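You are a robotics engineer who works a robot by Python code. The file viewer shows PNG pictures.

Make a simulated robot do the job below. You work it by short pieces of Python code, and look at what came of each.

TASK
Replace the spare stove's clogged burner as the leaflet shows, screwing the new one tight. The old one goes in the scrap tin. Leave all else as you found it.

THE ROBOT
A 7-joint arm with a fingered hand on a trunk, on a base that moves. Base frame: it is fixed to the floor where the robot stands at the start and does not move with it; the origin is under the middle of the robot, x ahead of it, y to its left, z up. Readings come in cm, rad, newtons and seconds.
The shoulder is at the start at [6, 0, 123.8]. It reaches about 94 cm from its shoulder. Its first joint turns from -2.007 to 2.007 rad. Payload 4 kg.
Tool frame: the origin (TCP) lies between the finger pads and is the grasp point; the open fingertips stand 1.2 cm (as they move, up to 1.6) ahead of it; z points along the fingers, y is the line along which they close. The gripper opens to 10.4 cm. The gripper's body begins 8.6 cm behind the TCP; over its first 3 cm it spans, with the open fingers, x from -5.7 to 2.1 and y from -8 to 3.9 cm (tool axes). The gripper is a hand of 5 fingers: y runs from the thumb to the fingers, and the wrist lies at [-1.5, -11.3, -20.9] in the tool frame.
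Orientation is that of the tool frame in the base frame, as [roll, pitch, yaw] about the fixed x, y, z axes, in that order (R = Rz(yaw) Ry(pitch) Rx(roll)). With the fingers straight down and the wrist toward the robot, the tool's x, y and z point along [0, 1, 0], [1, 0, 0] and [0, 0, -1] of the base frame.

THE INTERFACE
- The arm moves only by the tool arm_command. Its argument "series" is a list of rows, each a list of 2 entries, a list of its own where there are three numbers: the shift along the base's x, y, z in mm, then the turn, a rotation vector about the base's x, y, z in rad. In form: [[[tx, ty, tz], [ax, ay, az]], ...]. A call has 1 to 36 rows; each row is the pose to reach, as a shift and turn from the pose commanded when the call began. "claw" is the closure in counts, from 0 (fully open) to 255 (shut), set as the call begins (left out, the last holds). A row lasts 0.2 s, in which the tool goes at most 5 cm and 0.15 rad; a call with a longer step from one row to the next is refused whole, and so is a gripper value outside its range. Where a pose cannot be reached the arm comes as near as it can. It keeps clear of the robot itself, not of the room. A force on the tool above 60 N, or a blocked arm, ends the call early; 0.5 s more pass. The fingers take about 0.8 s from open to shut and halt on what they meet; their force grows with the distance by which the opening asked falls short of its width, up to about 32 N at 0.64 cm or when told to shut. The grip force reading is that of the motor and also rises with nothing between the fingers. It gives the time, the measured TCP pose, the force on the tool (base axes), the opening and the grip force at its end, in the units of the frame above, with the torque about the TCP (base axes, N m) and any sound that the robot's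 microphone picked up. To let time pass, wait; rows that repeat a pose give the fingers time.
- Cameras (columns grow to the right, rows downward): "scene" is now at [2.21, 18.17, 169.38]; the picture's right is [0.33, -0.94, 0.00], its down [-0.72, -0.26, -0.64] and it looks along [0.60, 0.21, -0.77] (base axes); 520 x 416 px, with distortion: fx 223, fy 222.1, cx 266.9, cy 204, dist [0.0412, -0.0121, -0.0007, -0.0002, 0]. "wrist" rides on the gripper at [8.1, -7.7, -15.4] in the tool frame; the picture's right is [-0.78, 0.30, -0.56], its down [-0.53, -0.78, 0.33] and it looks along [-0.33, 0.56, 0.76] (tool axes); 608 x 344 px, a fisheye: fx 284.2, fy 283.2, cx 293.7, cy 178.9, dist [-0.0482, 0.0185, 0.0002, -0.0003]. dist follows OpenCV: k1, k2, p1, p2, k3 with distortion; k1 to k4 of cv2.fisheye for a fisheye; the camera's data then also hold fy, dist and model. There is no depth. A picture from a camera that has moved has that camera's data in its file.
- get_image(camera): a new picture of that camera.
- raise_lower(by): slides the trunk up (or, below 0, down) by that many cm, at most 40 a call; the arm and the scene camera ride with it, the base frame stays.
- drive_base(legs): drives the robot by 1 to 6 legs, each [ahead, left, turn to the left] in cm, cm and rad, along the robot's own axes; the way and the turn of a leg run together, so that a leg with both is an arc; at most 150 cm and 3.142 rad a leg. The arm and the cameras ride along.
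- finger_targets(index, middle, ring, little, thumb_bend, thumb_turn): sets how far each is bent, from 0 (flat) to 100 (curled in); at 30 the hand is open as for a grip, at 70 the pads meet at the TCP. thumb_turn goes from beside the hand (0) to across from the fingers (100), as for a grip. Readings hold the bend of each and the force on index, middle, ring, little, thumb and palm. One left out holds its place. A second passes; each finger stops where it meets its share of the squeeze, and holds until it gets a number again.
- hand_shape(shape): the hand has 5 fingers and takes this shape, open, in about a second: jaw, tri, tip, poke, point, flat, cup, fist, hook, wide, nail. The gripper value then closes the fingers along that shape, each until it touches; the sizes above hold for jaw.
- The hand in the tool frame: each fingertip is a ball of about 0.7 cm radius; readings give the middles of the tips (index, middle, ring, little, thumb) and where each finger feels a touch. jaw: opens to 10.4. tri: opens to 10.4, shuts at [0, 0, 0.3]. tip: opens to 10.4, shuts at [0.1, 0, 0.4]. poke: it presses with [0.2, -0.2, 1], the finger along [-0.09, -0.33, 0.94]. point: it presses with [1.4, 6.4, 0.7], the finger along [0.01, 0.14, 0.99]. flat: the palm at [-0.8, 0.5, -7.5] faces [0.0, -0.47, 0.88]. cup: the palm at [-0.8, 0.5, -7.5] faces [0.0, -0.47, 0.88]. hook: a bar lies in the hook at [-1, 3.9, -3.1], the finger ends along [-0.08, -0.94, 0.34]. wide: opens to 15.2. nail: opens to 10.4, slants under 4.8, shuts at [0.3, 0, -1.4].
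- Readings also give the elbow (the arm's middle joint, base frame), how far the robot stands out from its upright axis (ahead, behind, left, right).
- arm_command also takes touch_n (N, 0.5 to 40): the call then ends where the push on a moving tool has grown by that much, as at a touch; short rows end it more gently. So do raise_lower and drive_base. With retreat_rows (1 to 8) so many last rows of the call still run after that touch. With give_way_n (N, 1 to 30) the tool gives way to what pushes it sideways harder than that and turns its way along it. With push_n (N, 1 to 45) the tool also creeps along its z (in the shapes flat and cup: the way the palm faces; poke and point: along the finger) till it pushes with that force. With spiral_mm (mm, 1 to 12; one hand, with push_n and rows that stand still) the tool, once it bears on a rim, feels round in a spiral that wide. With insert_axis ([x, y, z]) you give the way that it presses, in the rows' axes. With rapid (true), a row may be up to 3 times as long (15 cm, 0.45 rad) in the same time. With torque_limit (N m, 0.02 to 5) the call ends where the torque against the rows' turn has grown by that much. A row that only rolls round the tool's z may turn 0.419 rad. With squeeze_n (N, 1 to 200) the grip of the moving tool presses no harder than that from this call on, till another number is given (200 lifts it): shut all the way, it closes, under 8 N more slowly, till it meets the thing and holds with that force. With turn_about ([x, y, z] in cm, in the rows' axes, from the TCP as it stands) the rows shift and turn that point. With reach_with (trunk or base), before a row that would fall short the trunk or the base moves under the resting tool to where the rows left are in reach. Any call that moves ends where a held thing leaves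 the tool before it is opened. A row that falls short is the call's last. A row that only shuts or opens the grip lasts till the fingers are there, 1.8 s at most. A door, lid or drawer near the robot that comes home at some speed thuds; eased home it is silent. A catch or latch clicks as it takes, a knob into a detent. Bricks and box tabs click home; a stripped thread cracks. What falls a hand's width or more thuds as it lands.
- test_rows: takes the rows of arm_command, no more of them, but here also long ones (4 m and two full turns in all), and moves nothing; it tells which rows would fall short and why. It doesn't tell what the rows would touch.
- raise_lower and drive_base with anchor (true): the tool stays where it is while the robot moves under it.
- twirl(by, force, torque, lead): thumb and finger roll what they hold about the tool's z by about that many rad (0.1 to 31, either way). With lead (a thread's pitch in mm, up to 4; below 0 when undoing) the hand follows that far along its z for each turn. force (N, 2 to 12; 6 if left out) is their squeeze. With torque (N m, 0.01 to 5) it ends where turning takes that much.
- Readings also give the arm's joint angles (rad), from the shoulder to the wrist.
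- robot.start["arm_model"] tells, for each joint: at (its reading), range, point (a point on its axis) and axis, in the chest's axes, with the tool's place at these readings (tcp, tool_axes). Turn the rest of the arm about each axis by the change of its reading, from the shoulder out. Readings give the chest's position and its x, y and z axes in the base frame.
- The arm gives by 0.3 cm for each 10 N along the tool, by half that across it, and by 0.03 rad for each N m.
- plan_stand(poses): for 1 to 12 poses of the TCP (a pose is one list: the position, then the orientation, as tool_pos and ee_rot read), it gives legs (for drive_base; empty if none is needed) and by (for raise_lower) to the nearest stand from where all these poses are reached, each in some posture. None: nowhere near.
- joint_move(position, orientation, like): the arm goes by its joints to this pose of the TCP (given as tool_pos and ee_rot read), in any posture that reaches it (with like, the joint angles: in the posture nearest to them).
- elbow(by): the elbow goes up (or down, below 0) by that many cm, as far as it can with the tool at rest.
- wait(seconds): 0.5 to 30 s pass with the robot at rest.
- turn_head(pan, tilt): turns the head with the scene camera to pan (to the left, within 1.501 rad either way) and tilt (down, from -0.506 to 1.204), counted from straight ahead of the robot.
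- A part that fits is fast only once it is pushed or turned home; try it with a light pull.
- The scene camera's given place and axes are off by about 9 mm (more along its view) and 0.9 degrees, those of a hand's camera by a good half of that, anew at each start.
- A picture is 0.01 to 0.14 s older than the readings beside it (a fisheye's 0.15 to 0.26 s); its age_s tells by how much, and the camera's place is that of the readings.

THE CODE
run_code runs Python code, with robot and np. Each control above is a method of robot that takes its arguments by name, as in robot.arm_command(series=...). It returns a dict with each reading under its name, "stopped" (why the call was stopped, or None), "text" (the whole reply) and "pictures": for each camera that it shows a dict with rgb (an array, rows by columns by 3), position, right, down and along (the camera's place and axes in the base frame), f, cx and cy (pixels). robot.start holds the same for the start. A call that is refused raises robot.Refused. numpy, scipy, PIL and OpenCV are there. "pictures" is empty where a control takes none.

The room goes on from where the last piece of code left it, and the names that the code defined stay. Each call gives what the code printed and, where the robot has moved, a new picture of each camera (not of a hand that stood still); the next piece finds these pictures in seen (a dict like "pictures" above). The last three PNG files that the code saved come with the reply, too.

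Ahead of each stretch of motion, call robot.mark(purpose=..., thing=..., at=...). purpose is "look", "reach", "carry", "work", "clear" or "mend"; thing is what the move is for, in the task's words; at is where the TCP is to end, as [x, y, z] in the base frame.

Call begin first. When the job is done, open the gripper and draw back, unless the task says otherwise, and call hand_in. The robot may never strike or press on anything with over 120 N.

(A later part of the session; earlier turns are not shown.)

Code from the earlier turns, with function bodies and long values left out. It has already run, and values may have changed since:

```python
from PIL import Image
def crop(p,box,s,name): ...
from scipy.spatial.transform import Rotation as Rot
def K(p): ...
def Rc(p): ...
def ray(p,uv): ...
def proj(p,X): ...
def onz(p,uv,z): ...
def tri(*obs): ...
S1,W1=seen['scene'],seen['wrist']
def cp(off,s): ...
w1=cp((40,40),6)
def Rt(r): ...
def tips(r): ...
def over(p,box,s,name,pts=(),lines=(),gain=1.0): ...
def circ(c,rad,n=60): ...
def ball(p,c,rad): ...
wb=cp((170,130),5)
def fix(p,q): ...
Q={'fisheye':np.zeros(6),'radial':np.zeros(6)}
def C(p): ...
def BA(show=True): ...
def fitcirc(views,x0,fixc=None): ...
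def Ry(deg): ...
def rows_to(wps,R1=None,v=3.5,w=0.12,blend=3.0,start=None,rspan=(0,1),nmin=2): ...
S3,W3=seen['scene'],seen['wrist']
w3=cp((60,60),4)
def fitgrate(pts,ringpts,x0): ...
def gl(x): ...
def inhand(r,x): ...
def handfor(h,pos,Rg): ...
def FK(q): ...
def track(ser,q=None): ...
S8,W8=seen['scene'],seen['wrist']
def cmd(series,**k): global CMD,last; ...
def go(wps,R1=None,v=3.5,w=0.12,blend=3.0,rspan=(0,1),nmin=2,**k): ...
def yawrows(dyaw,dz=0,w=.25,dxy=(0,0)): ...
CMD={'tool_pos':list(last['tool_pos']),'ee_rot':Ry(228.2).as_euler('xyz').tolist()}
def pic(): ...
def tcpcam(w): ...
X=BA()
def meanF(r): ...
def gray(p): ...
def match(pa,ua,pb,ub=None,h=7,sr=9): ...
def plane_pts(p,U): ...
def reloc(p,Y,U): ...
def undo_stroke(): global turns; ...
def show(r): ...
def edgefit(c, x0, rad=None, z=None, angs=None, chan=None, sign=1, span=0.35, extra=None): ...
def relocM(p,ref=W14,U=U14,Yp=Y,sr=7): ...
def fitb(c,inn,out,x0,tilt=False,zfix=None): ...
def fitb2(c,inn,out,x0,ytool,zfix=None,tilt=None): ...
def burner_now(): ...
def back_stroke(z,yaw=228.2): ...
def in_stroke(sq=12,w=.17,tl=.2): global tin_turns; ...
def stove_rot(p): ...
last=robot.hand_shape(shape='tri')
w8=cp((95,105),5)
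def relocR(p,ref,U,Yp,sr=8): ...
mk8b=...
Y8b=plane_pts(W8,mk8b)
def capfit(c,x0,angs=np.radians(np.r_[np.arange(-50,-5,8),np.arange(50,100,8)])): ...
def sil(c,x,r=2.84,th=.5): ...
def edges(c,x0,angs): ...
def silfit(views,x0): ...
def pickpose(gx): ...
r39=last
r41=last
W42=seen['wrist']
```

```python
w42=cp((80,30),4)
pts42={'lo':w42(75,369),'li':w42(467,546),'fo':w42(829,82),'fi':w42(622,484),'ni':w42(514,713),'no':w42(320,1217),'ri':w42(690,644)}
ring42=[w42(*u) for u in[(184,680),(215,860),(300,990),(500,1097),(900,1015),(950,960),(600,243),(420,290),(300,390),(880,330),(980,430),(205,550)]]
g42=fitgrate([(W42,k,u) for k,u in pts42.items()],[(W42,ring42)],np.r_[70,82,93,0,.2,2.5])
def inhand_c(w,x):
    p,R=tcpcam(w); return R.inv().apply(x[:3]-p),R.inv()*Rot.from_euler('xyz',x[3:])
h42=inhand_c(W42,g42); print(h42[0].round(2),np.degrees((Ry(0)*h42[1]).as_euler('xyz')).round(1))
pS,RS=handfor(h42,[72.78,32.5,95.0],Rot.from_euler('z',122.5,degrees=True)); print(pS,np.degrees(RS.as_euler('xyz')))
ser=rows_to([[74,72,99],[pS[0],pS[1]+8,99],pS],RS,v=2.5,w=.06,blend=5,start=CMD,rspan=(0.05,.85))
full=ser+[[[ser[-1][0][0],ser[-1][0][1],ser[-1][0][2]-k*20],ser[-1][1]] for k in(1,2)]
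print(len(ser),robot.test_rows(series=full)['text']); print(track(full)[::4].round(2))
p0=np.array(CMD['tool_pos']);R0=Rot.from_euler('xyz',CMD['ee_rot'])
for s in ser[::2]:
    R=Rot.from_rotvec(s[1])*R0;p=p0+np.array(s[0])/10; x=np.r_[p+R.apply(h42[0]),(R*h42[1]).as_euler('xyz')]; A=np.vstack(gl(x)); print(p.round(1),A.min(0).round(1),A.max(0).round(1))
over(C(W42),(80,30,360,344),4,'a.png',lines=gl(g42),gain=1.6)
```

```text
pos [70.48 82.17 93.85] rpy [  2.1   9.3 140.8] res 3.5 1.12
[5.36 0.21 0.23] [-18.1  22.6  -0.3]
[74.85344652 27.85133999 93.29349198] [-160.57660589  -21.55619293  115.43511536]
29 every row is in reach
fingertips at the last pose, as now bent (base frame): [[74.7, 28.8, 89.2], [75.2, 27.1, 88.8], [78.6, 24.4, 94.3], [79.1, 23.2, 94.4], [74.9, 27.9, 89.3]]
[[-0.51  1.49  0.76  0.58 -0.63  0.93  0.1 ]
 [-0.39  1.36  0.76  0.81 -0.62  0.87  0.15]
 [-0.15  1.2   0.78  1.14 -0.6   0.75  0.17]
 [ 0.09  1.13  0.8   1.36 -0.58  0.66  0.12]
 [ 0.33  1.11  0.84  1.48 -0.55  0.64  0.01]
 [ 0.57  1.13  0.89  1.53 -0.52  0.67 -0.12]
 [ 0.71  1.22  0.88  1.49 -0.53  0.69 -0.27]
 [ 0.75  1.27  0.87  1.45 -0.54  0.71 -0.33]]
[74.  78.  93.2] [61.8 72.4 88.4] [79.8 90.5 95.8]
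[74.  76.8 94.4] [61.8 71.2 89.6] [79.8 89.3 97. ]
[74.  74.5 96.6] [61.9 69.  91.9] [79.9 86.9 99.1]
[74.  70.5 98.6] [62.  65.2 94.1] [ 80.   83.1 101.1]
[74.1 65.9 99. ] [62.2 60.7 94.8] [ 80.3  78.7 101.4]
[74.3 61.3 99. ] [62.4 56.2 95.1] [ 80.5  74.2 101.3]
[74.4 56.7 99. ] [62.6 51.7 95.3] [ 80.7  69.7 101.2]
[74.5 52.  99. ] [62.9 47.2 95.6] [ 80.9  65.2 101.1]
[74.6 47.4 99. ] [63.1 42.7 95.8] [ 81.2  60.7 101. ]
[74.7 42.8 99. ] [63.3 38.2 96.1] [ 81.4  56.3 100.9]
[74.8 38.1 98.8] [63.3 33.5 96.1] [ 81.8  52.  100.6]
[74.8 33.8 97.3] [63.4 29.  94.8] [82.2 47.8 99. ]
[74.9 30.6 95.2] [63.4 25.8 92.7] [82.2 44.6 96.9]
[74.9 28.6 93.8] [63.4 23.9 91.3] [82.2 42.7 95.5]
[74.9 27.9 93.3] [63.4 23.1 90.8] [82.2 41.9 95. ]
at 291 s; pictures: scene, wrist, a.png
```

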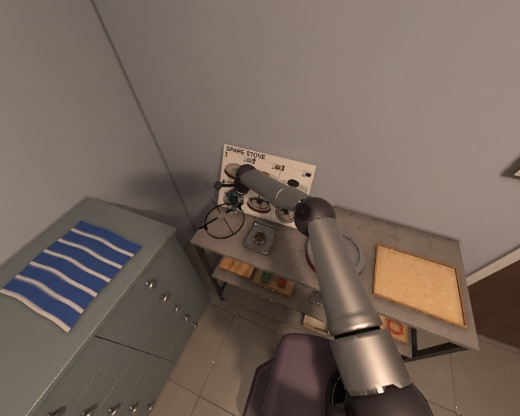

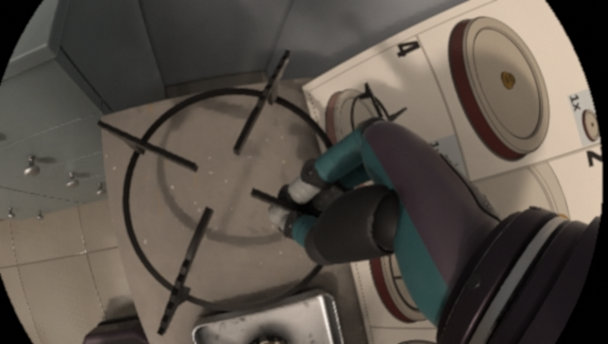

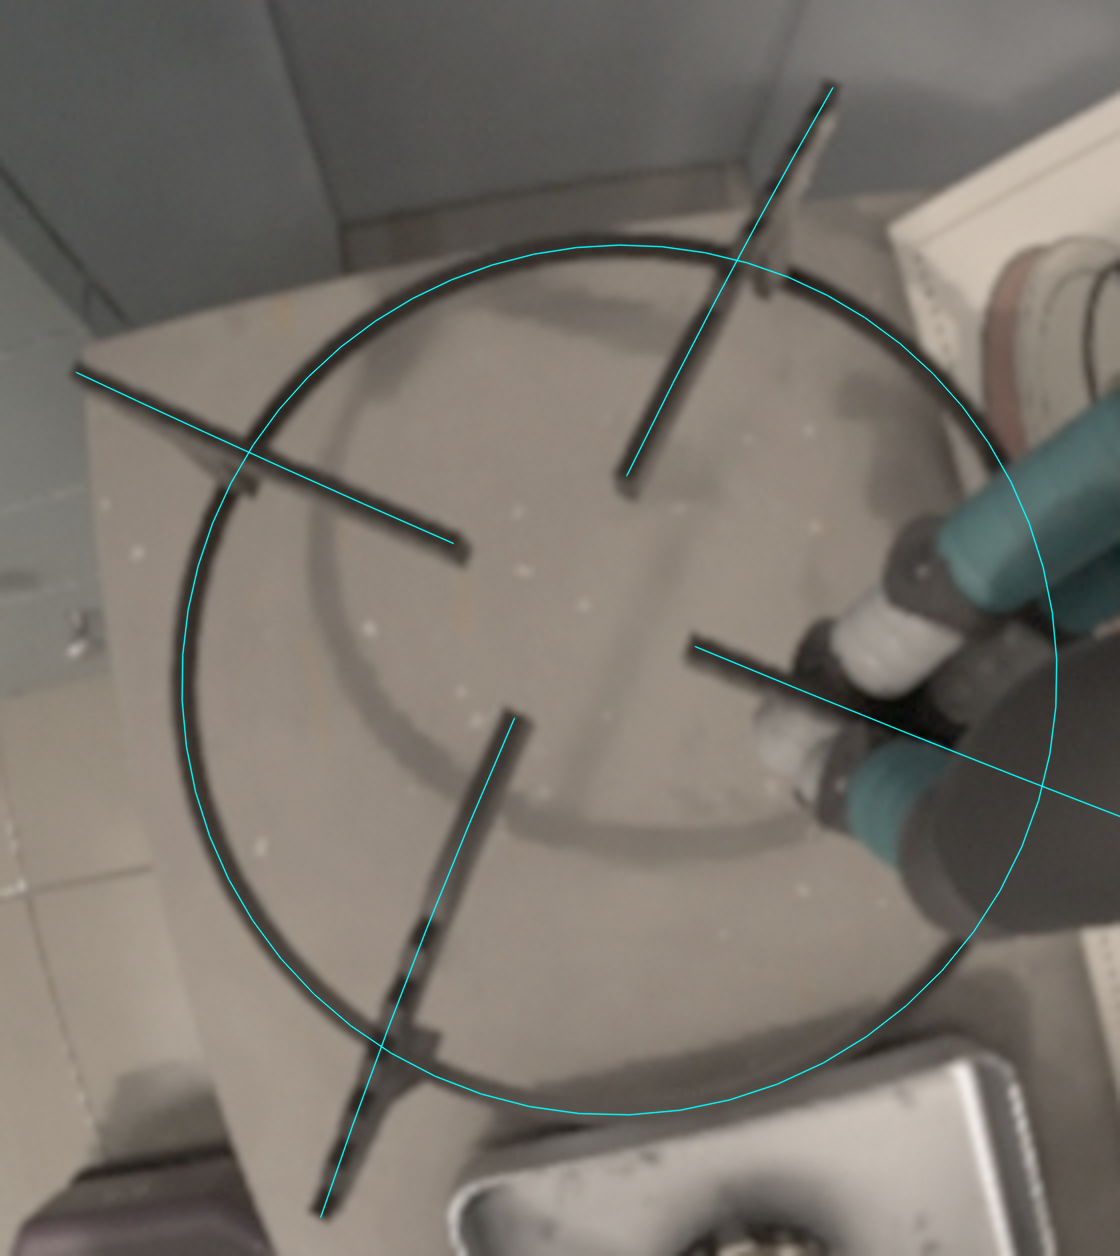

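```python
robot.mark(purpose='carry',thing='pan support of the spare stove',at=[74.85,27.85,90.1])
cmd(ser); print(last['fingertips'],last['joint angles'])
W43=pic(); r43=last
over(C(W43),(70,30,360,344),4,'a.png',gain=1.4)
```

```text
None 298.0 [74.87, 27.71, 93.34] [-2.804, -0.373, 2.021] F [0.9, 0.0, -2.8] None T [-0.12, -0.03, -0.01] w 0.0 ff [1.8, 0.0, 4.3, 0.0, 2.4, 0.0] touch ['touch: [[0.88, 0.48, -1.03], -, [-3.03, -0.24, -4.34], -, [0.19, -0.22, -2.11]]']
cmd [74.85 27.85 93.29] err [ 0.02 -0.14  0.05]
[[0.8, 0.23, 0.45], [-0.89, -0.08, 0.33], [-2.47, -0.44, -6.58], [-3.72, -0.57, -7.08], [0.1, 0.04, 0.12]] [0.742, 1.267, 0.864, 1.452, -0.531, 0.707, -0.344]
at 298 s; pictures: scene, wrist, a.png
```

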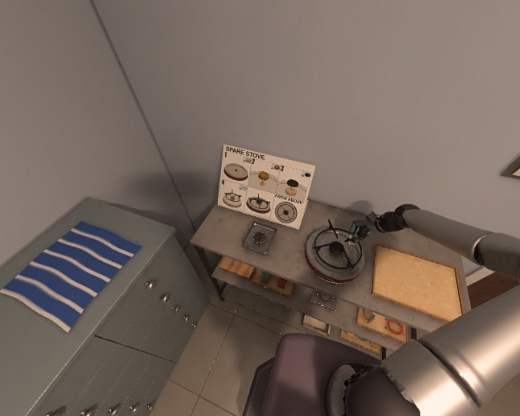

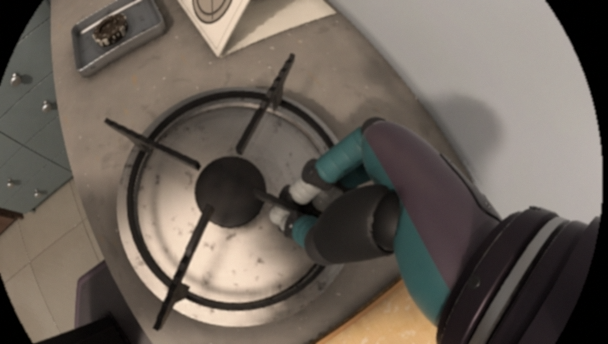

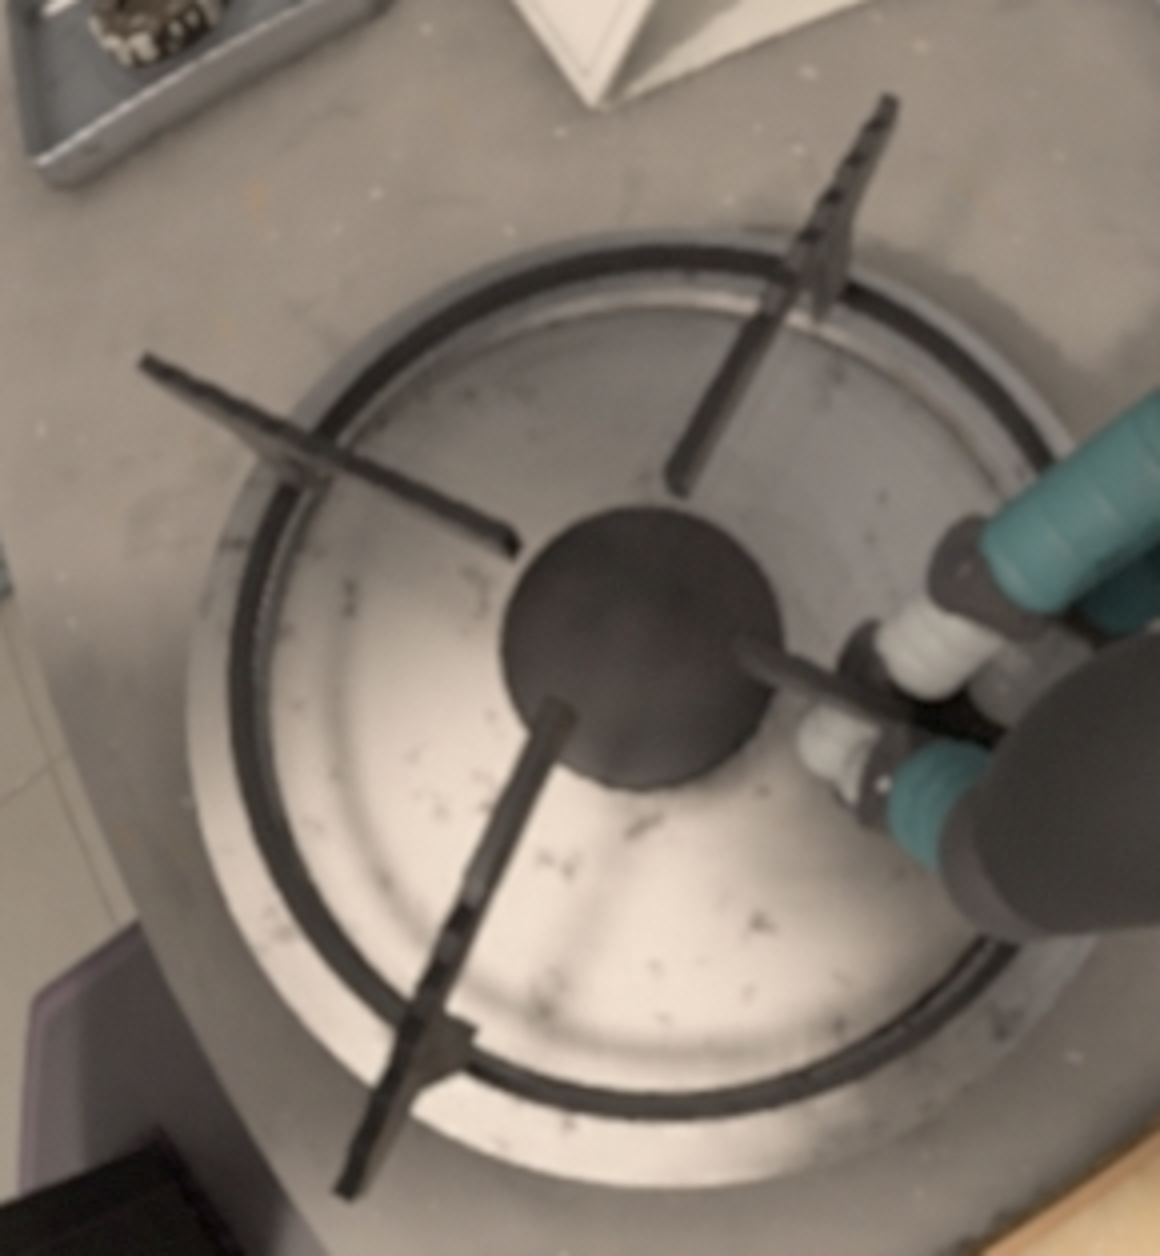

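```python
w43=cp((70,30),4)
pts43={'lo':w43(142,359),'li':w43(518,540),'fo':w43(889,96),'fi':w43(674,479),'ni':w43(555,702),'no':w43(344,1197),'ri':w43(737,642)}
ring43=[w43(*u) for u in[(248,680),(275,850),(360,985),(560,1090),(700,1105),(900,1035),(980,960),(680,255),(500,290),(380,375),(920,330),(1020,440),(265,550)]]
Ym=plane_pts(W8,[w8(*u) for u in[(150,447),(332,540),(755,835),(660,890),(962,432),(515,525),(545,1160),(475,265)]]); Ym=np.vstack([Ym,X['d1']])
Um=np.array([w43(*u) for u in[(236,543),(349,598),(643,825),(555,862),(882,496),(482,590),(568,1125),(470,385),(760,922)]])
print((proj(C(W43),Ym)-Um).round(1))
c43=reloc(W43,Ym,Um)
def asraw(c): return fix(c,-Q['fisheye'])
W43r=asraw(c43)
g43=fitgrate([(W43r,k,u) for k,u in pts43.items()],[(W43r,ring43)],np.r_[72.8,32.5,95,0,0,2.1])
A=gl(g43)[0]; print('ring centre',A[:-1].mean(0).round(2),A[:,2].min().round(2),A[:,2].max().round(2))
# reference: the support as it sat at the start, fitted with the same model
c3=relocR(W3,W8,mk8b,Y8b,sr=6) if False else C(W3)
g3=fitgrate([(W3,'lo',w3(170,107)),(W3,'fo',w3(940,100)),(W3,'li',w3(620,420)),(W3,'fi',w3(770,415))],[(W3,[w3(*u) for u in[(147,560),(200,820),(330,965),(640,1062),(850,1000),(550,160),(400,190),(180,400)]])],[72.8,32.4,91.8,0,0,2.12])
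print(onz(c43,w43(643,648),90.3))
over(c43,(70,30,360,344),4,'a.png',lines=gl(g43)+[circ([72.78,32.5,87.4],9.35),circ([72.78,32.5,87.9],11.5)],gain=1.4)
```

```text
[[ -2.1   0.2]
 [ -1.7   0.2]
 [ -2.9   0.6]
 [ -1.9   0.1]
 [ -2.2   0.2]
 [ -3.1  -1.5]
 [-35.7 -18.9]
 [ -2.    3.3]
 [ -2.3   1.1]]
reloc [-0.236 -0.01  -0.059 -0.002  0.001  0.002] 33.0
pos [72.94 32.67 94.61] rpy [  0.5   1.8 120.8] res 3.1 1.18
ring centre [72.98 32.53 90.42] 90.12 90.72
pos [72.75 32.53 91.83] rpy [  0.7  -0.8 121.3] res 2.5 1.43
[72.90703634 32.57927309 90.3       ]
at 298 s; pictures: a.png
```

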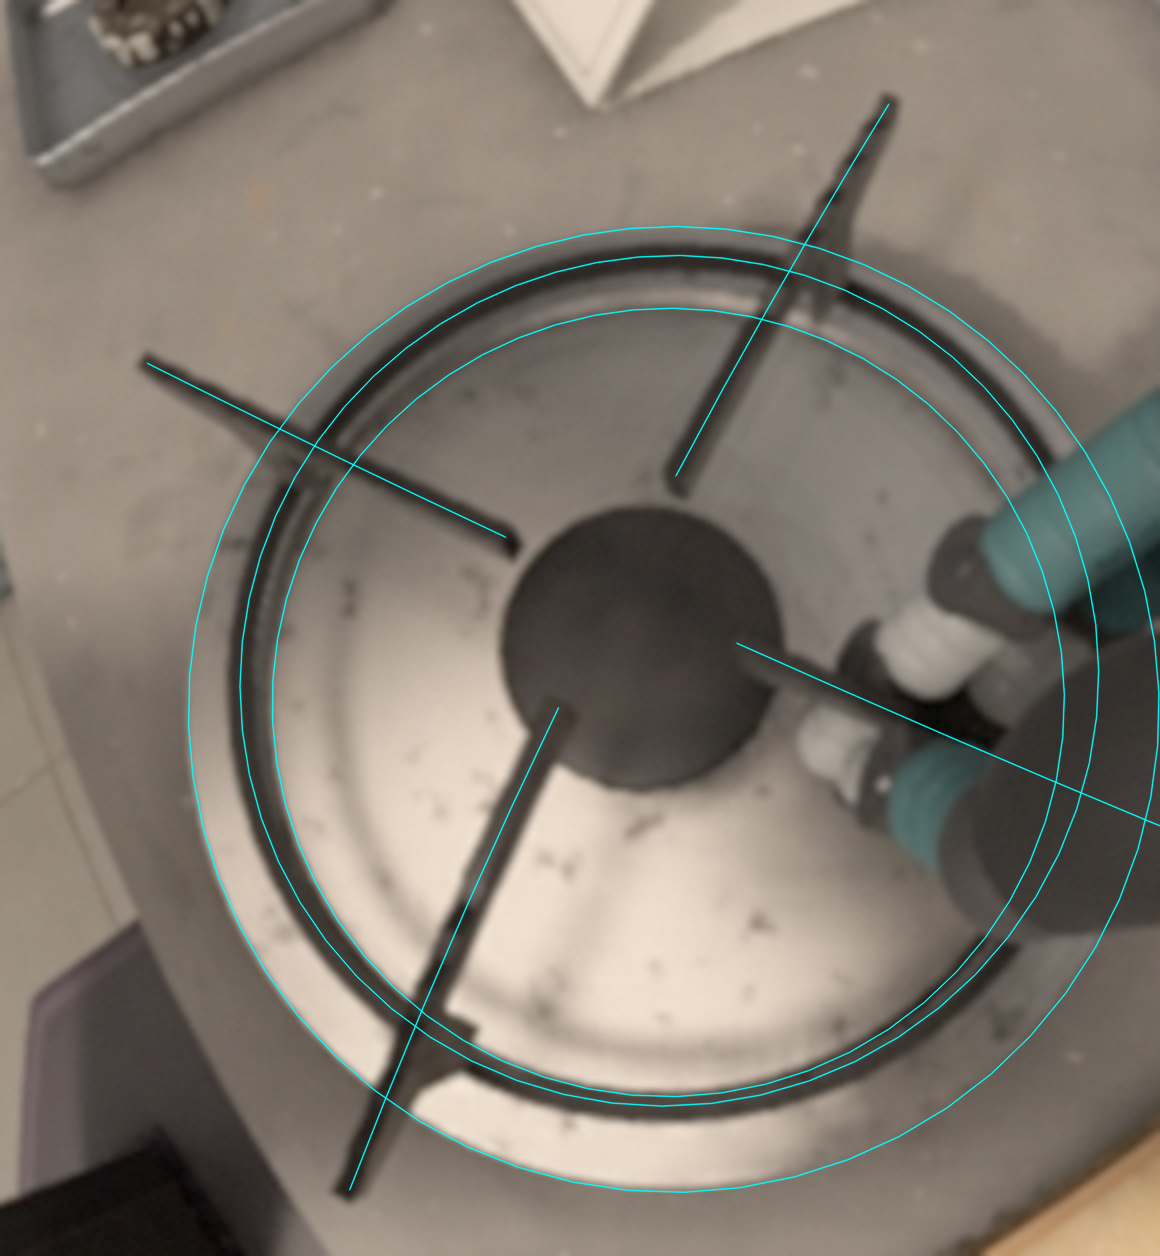

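```python
p=np.array(CMD['tool_pos'])+[-.2,-.03,0]
go([p+[0,0,-1.2],p+[0,0,-3.7]],v=.5,blend=.5,touch_n=4.5)
print(last['bend'],r41['bend'],r39['bend'])
W44=pic(); r44=last
over(C(W44),(70,30,360,344),4,'a.png',gain=1.4)
```

```text
stopped in row 10: the force on the tool changed by as much as was asked; the commanded pose now lies on the row's line, as far along as the tool got 300.7 [74.76, 27.72, 89.96] [-2.807, -0.373, 2.024] F [-0.1, 0.6, 0.5] None T [-0.08, -0.08, -0.02] w 0.0 ff [3.1, 0.0, 3.5, 0.0, 2.8, 0.0] touch ['touch: [[1.04, 0.39, -1.02], -, [-3.04, -0.27, -4.31], -, [0.16, -0.2, -2.14]]']
stopped in row 10: the force on the tool changed by as much as was asked; the commanded pose now lies on the row's line, as far along as the tool got
cmd [74.76 27.72 89.96] err [0. 0. 0.]
[71.0, 72.0, 100.0, 100.0, 75.0, 100.0] [71.0, 72.0, 100.0, 100.0, 76.0, 100.0] [53.0, 54.0, 95.0, 96.0, 54.0, 100.0]
at 301 s; pictures: scene, wrist, a.png
```

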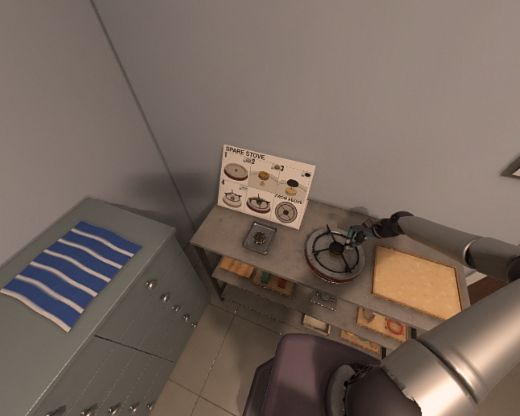

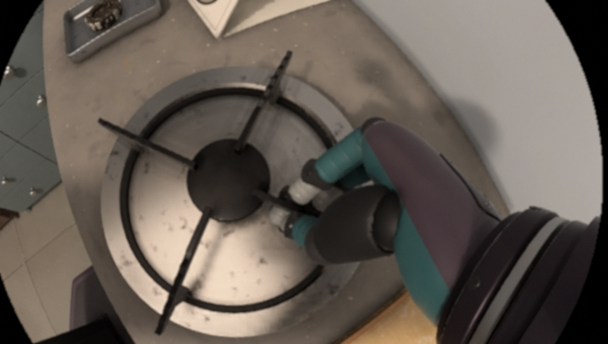

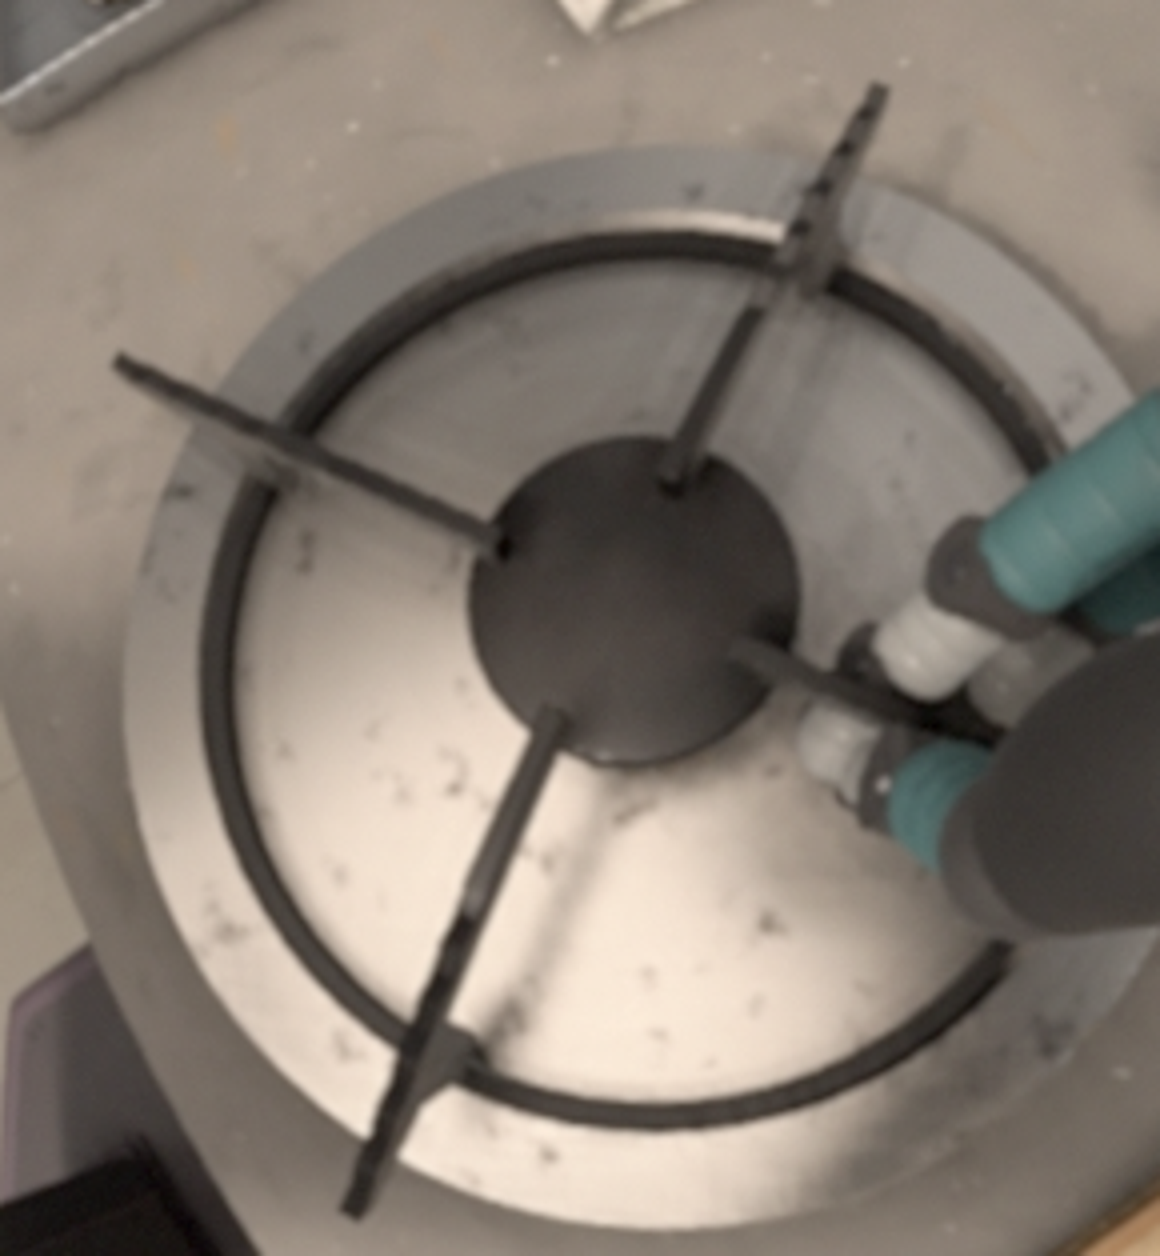

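```python
robot.mark(purpose='clear',thing='pan support of the spare stove',at=[74.8,27.7,97.5])
last=robot.finger_targets(index=54,middle=54,thumb_bend=54); show(last); print(last['fingertips'])
go([[74.76,27.72,97.5]],v=2.0)
W45=pic(); r45=last
over(C(W45),(80,40,360,330),4,'a.png',gain=1.4)
```

```text
None 302.0 [74.76, 27.76, 89.96] [-2.805, -0.374, 2.015] F [1.0, 0.3, 1.4] [0.53, 0.24, 0.63] T [-0.05, -0.03, 0.05] w 4.21 ff [0.0, 0.1, 0.0, 0.1, 0.1, 0.1] touch []
[[0.6, 2.68, 0.42], [-1.13, 2.86, 0.37], [-2.47, -0.44, -6.58], [-3.67, -0.56, -7.07], [-0.44, -2.94, 0.25]]
None 303.6 [74.83, 27.87, 97.66] [-2.805, -0.374, 2.013] F [-0.1, 0.0, 1.3] None T [0.03, 0.0, 0.02] w 4.19 ff [0.1, 0.0, 0.1, 0.0, 0.0, 0.0] touch []
cmd [74.76 27.72 97.5 ] err [0.07 0.15 0.16]
at 304 s; pictures: scene, wrist, a.png
```

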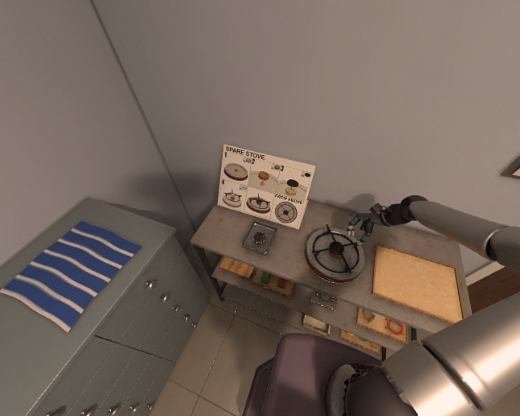

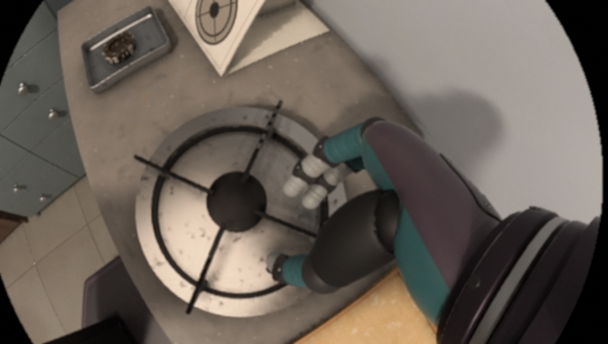

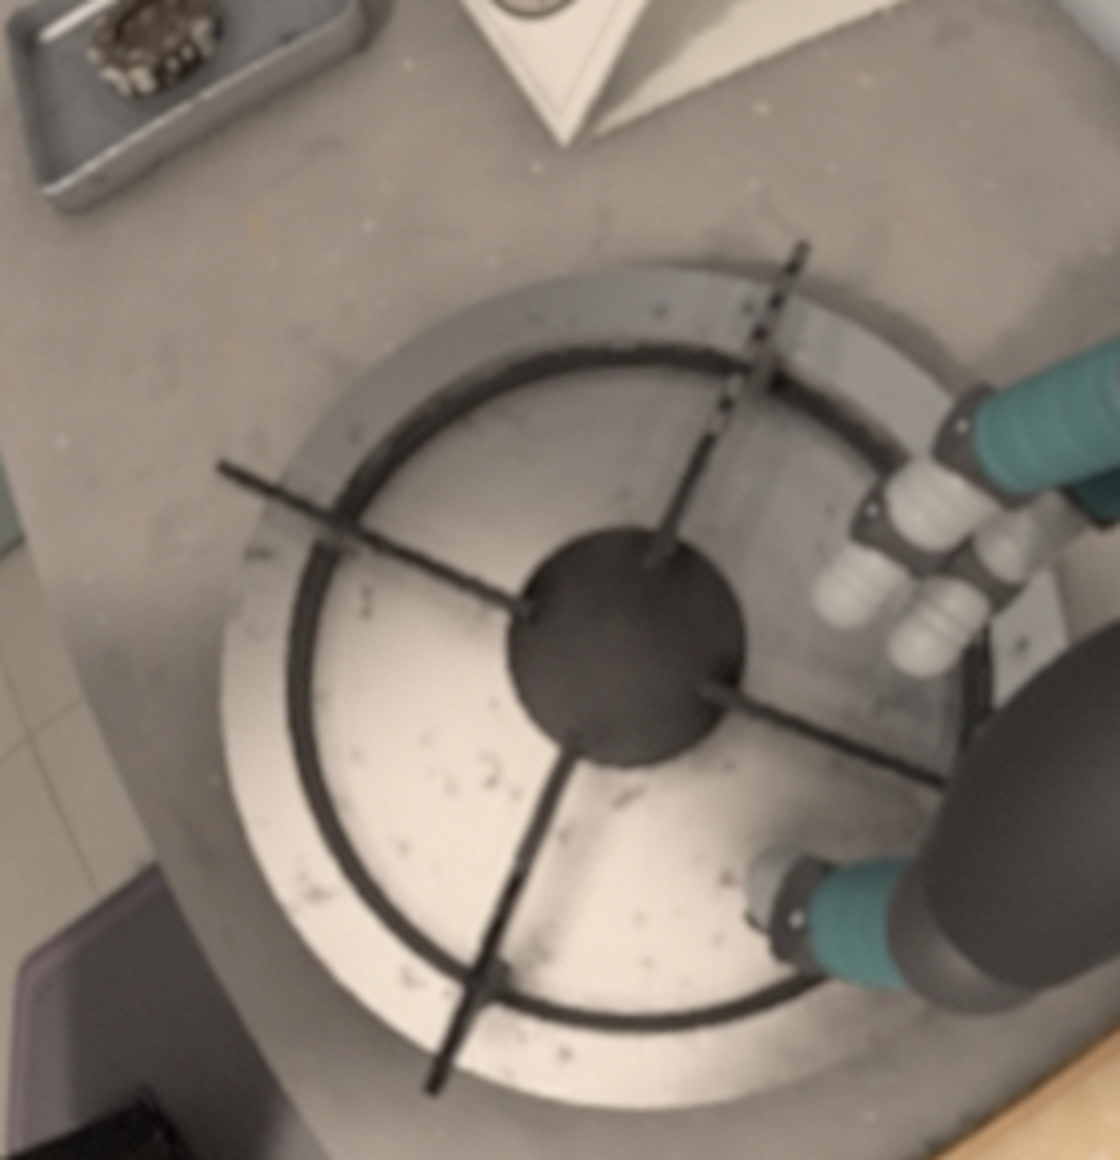

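```python
robot.mark(purpose='clear',thing='spare stove',at=[65.4,16.9,105.6])
go([[73,25,103],[65.4,16.9,105.6]],Ry(89.8),v=3,w=.1,blend=4,claw=0)
W46=pic(); S46=robot.get_image(camera='scene')['pictures']['scene']
a=np.array(Image.fromarray(W1['rgb']).crop((40,40,240,250)).resize((800,840),Image.BICUBIC)); b=np.array(Image.fromarray(W46['rgb']).crop((40,40,240,250)).resize((800,840),Image.BICUBIC))
Image.fromarray(np.hstack([a,b])).save('a.png')
a=np.array(Image.fromarray(S1['rgb']).crop((185,135,385,295)).resize((800,640),Image.BICUBIC)); b=np.array(Image.fromarray(S46['rgb']).crop((185,135,385,295)).resize((800,640),Image.BICUBIC))
Image.fromarray(np.hstack([a,b])).save('b.png')
w45=cp((80,40),4)
Um=np.array([w45(*u) for u in[(258,553),(366,602),(628,798),(731,878),(659,311),(749,307),(1020,646),(566,1053),(490,778)]])
Ym=np.array([X['r1'],plane_pts(W8,[w8(332,540)])[0],plane_pts(W8,[w8(755,835)])[0],X['d1'],X['r4'],X['r3'],X['r2'],X['r6'],X['d2']])
c45=reloc(W45,Ym,Um); W45r=asraw(c45)
g45=fitgrate([(W45r,k,w45(*u)) for k,u in {'lo':(219,465),'li':(528,612),'fo':(804,243),'fi':(652,562),'ni':(572,742),'no':(430,1093),'ri':(700,686)}.items()],[(W45r,[w45(*u) for u in[(299,680),(330,830),(420,950),(640,1024),(780,998),(630,355),(480,388),(390,455),(850,432),(976,690),(320,565)]])],np.r_[72.8,32.5,91.8,0,0,2.1])
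for n,u in {'far':w1(660,75),'left':w1(78,442),'right':w1(1105,543),'near':w1(562,1055),'cap edge':w1(520,420),'r1':w1(95,612),'r5':w1(1010,790),'d1':w1(755,780),'r3':w1(582,193),'tray':wb(457,120)}.items(): print(n,(match(W1,u,W46,h=5,sr=8)[0]-u).round(1))
```

```text
None 306.2 [65.18, 17.17, 105.6] [3.138, -0.004, 1.562] F [-0.7, 0.3, 0.0] None T [-0.02, 0.04, 0.01] w 9.61 ff [0.0, 0.0, 0.1, 0.1, 0.1, 0.0] touch []
cmd [ 65.4  16.9 105.6] err [-0.22  0.27  0.  ]
reloc [-0.108 -0.041  0.032 -0.001  0.002  0.004] 1.2
pos [72.58 32.37 91.86] rpy [ 1.000e-01 -3.000e-01  1.218e+02] res 1.1 0.56
far [-0.8  2. ]
left [0.6 4.2]
right [0.8 1.2]
near [3. 3.]
cap edge [1.  0.2]
r1 [0.4 1.6]
r5 [0.8 0.2]
d1 [0.8 0.6]
r3 [0. 2.]
tray [0.4 0.2]
at 307 s; pictures: scene, wrist, a.png, b.png
```

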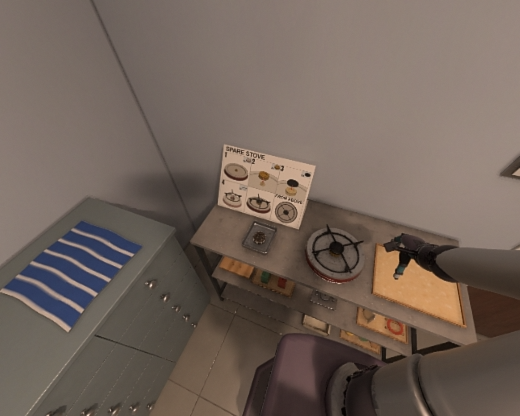

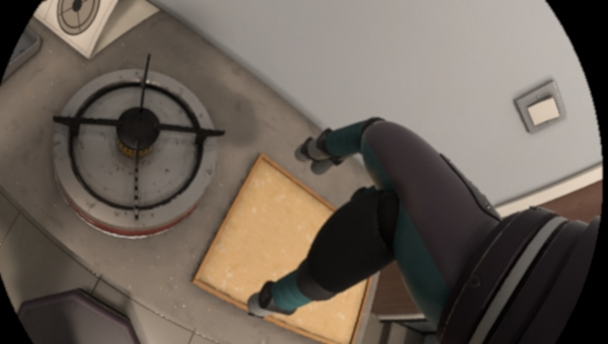

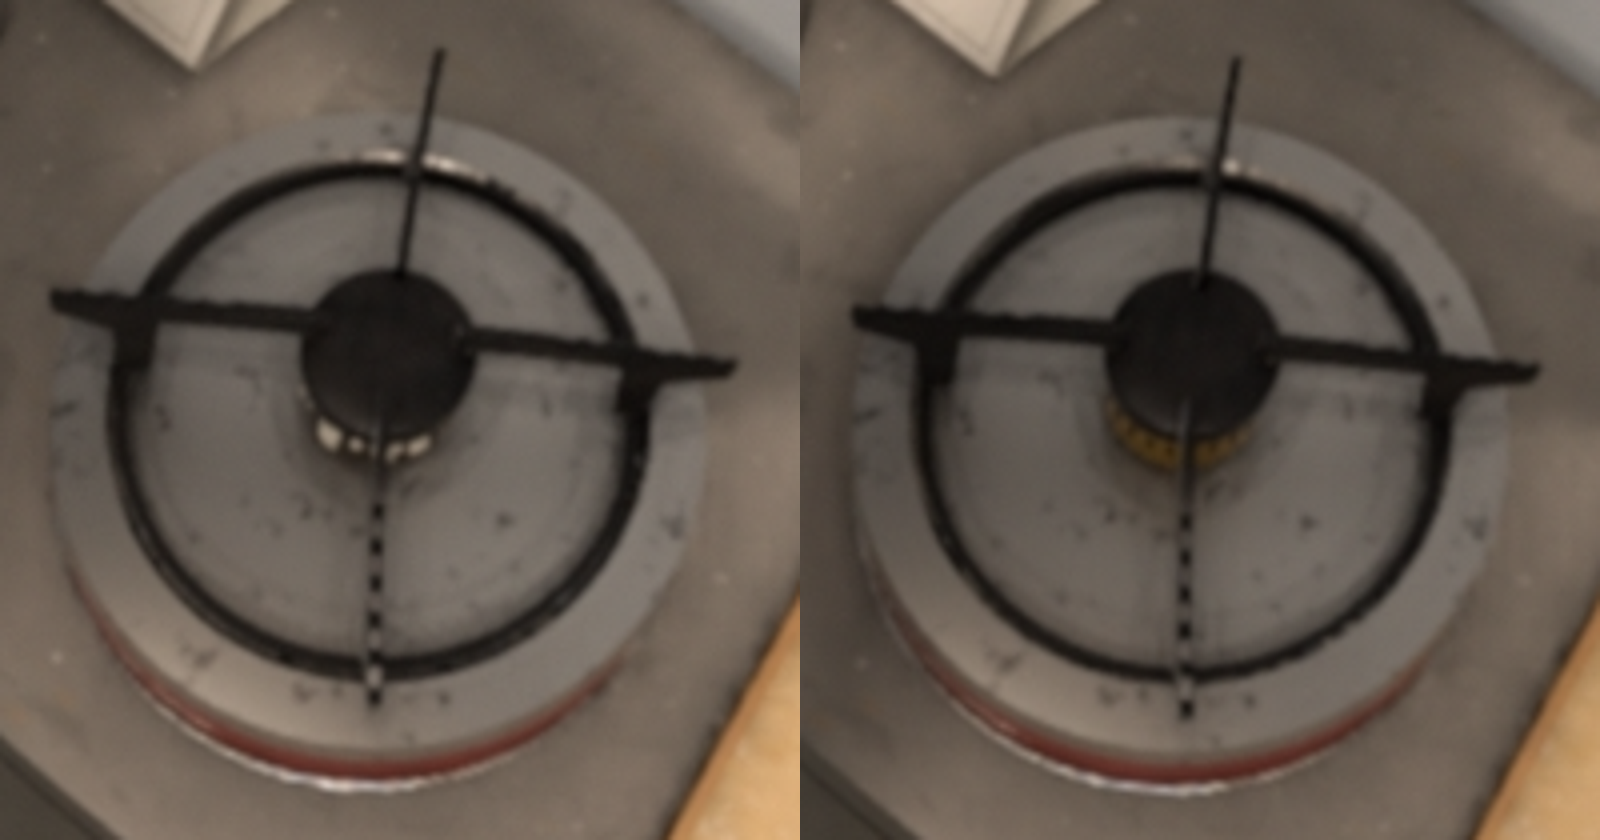

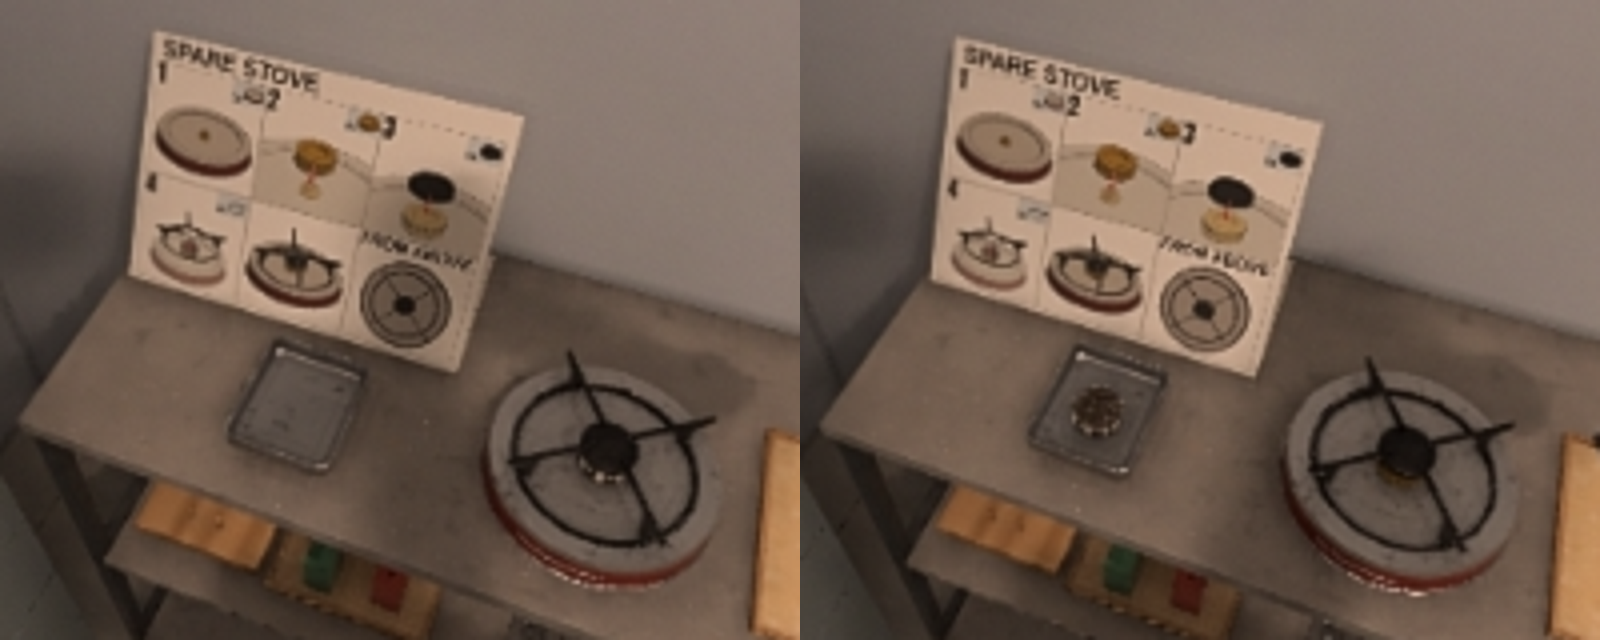

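Request:
hand_in()

```text
Handed in.
```

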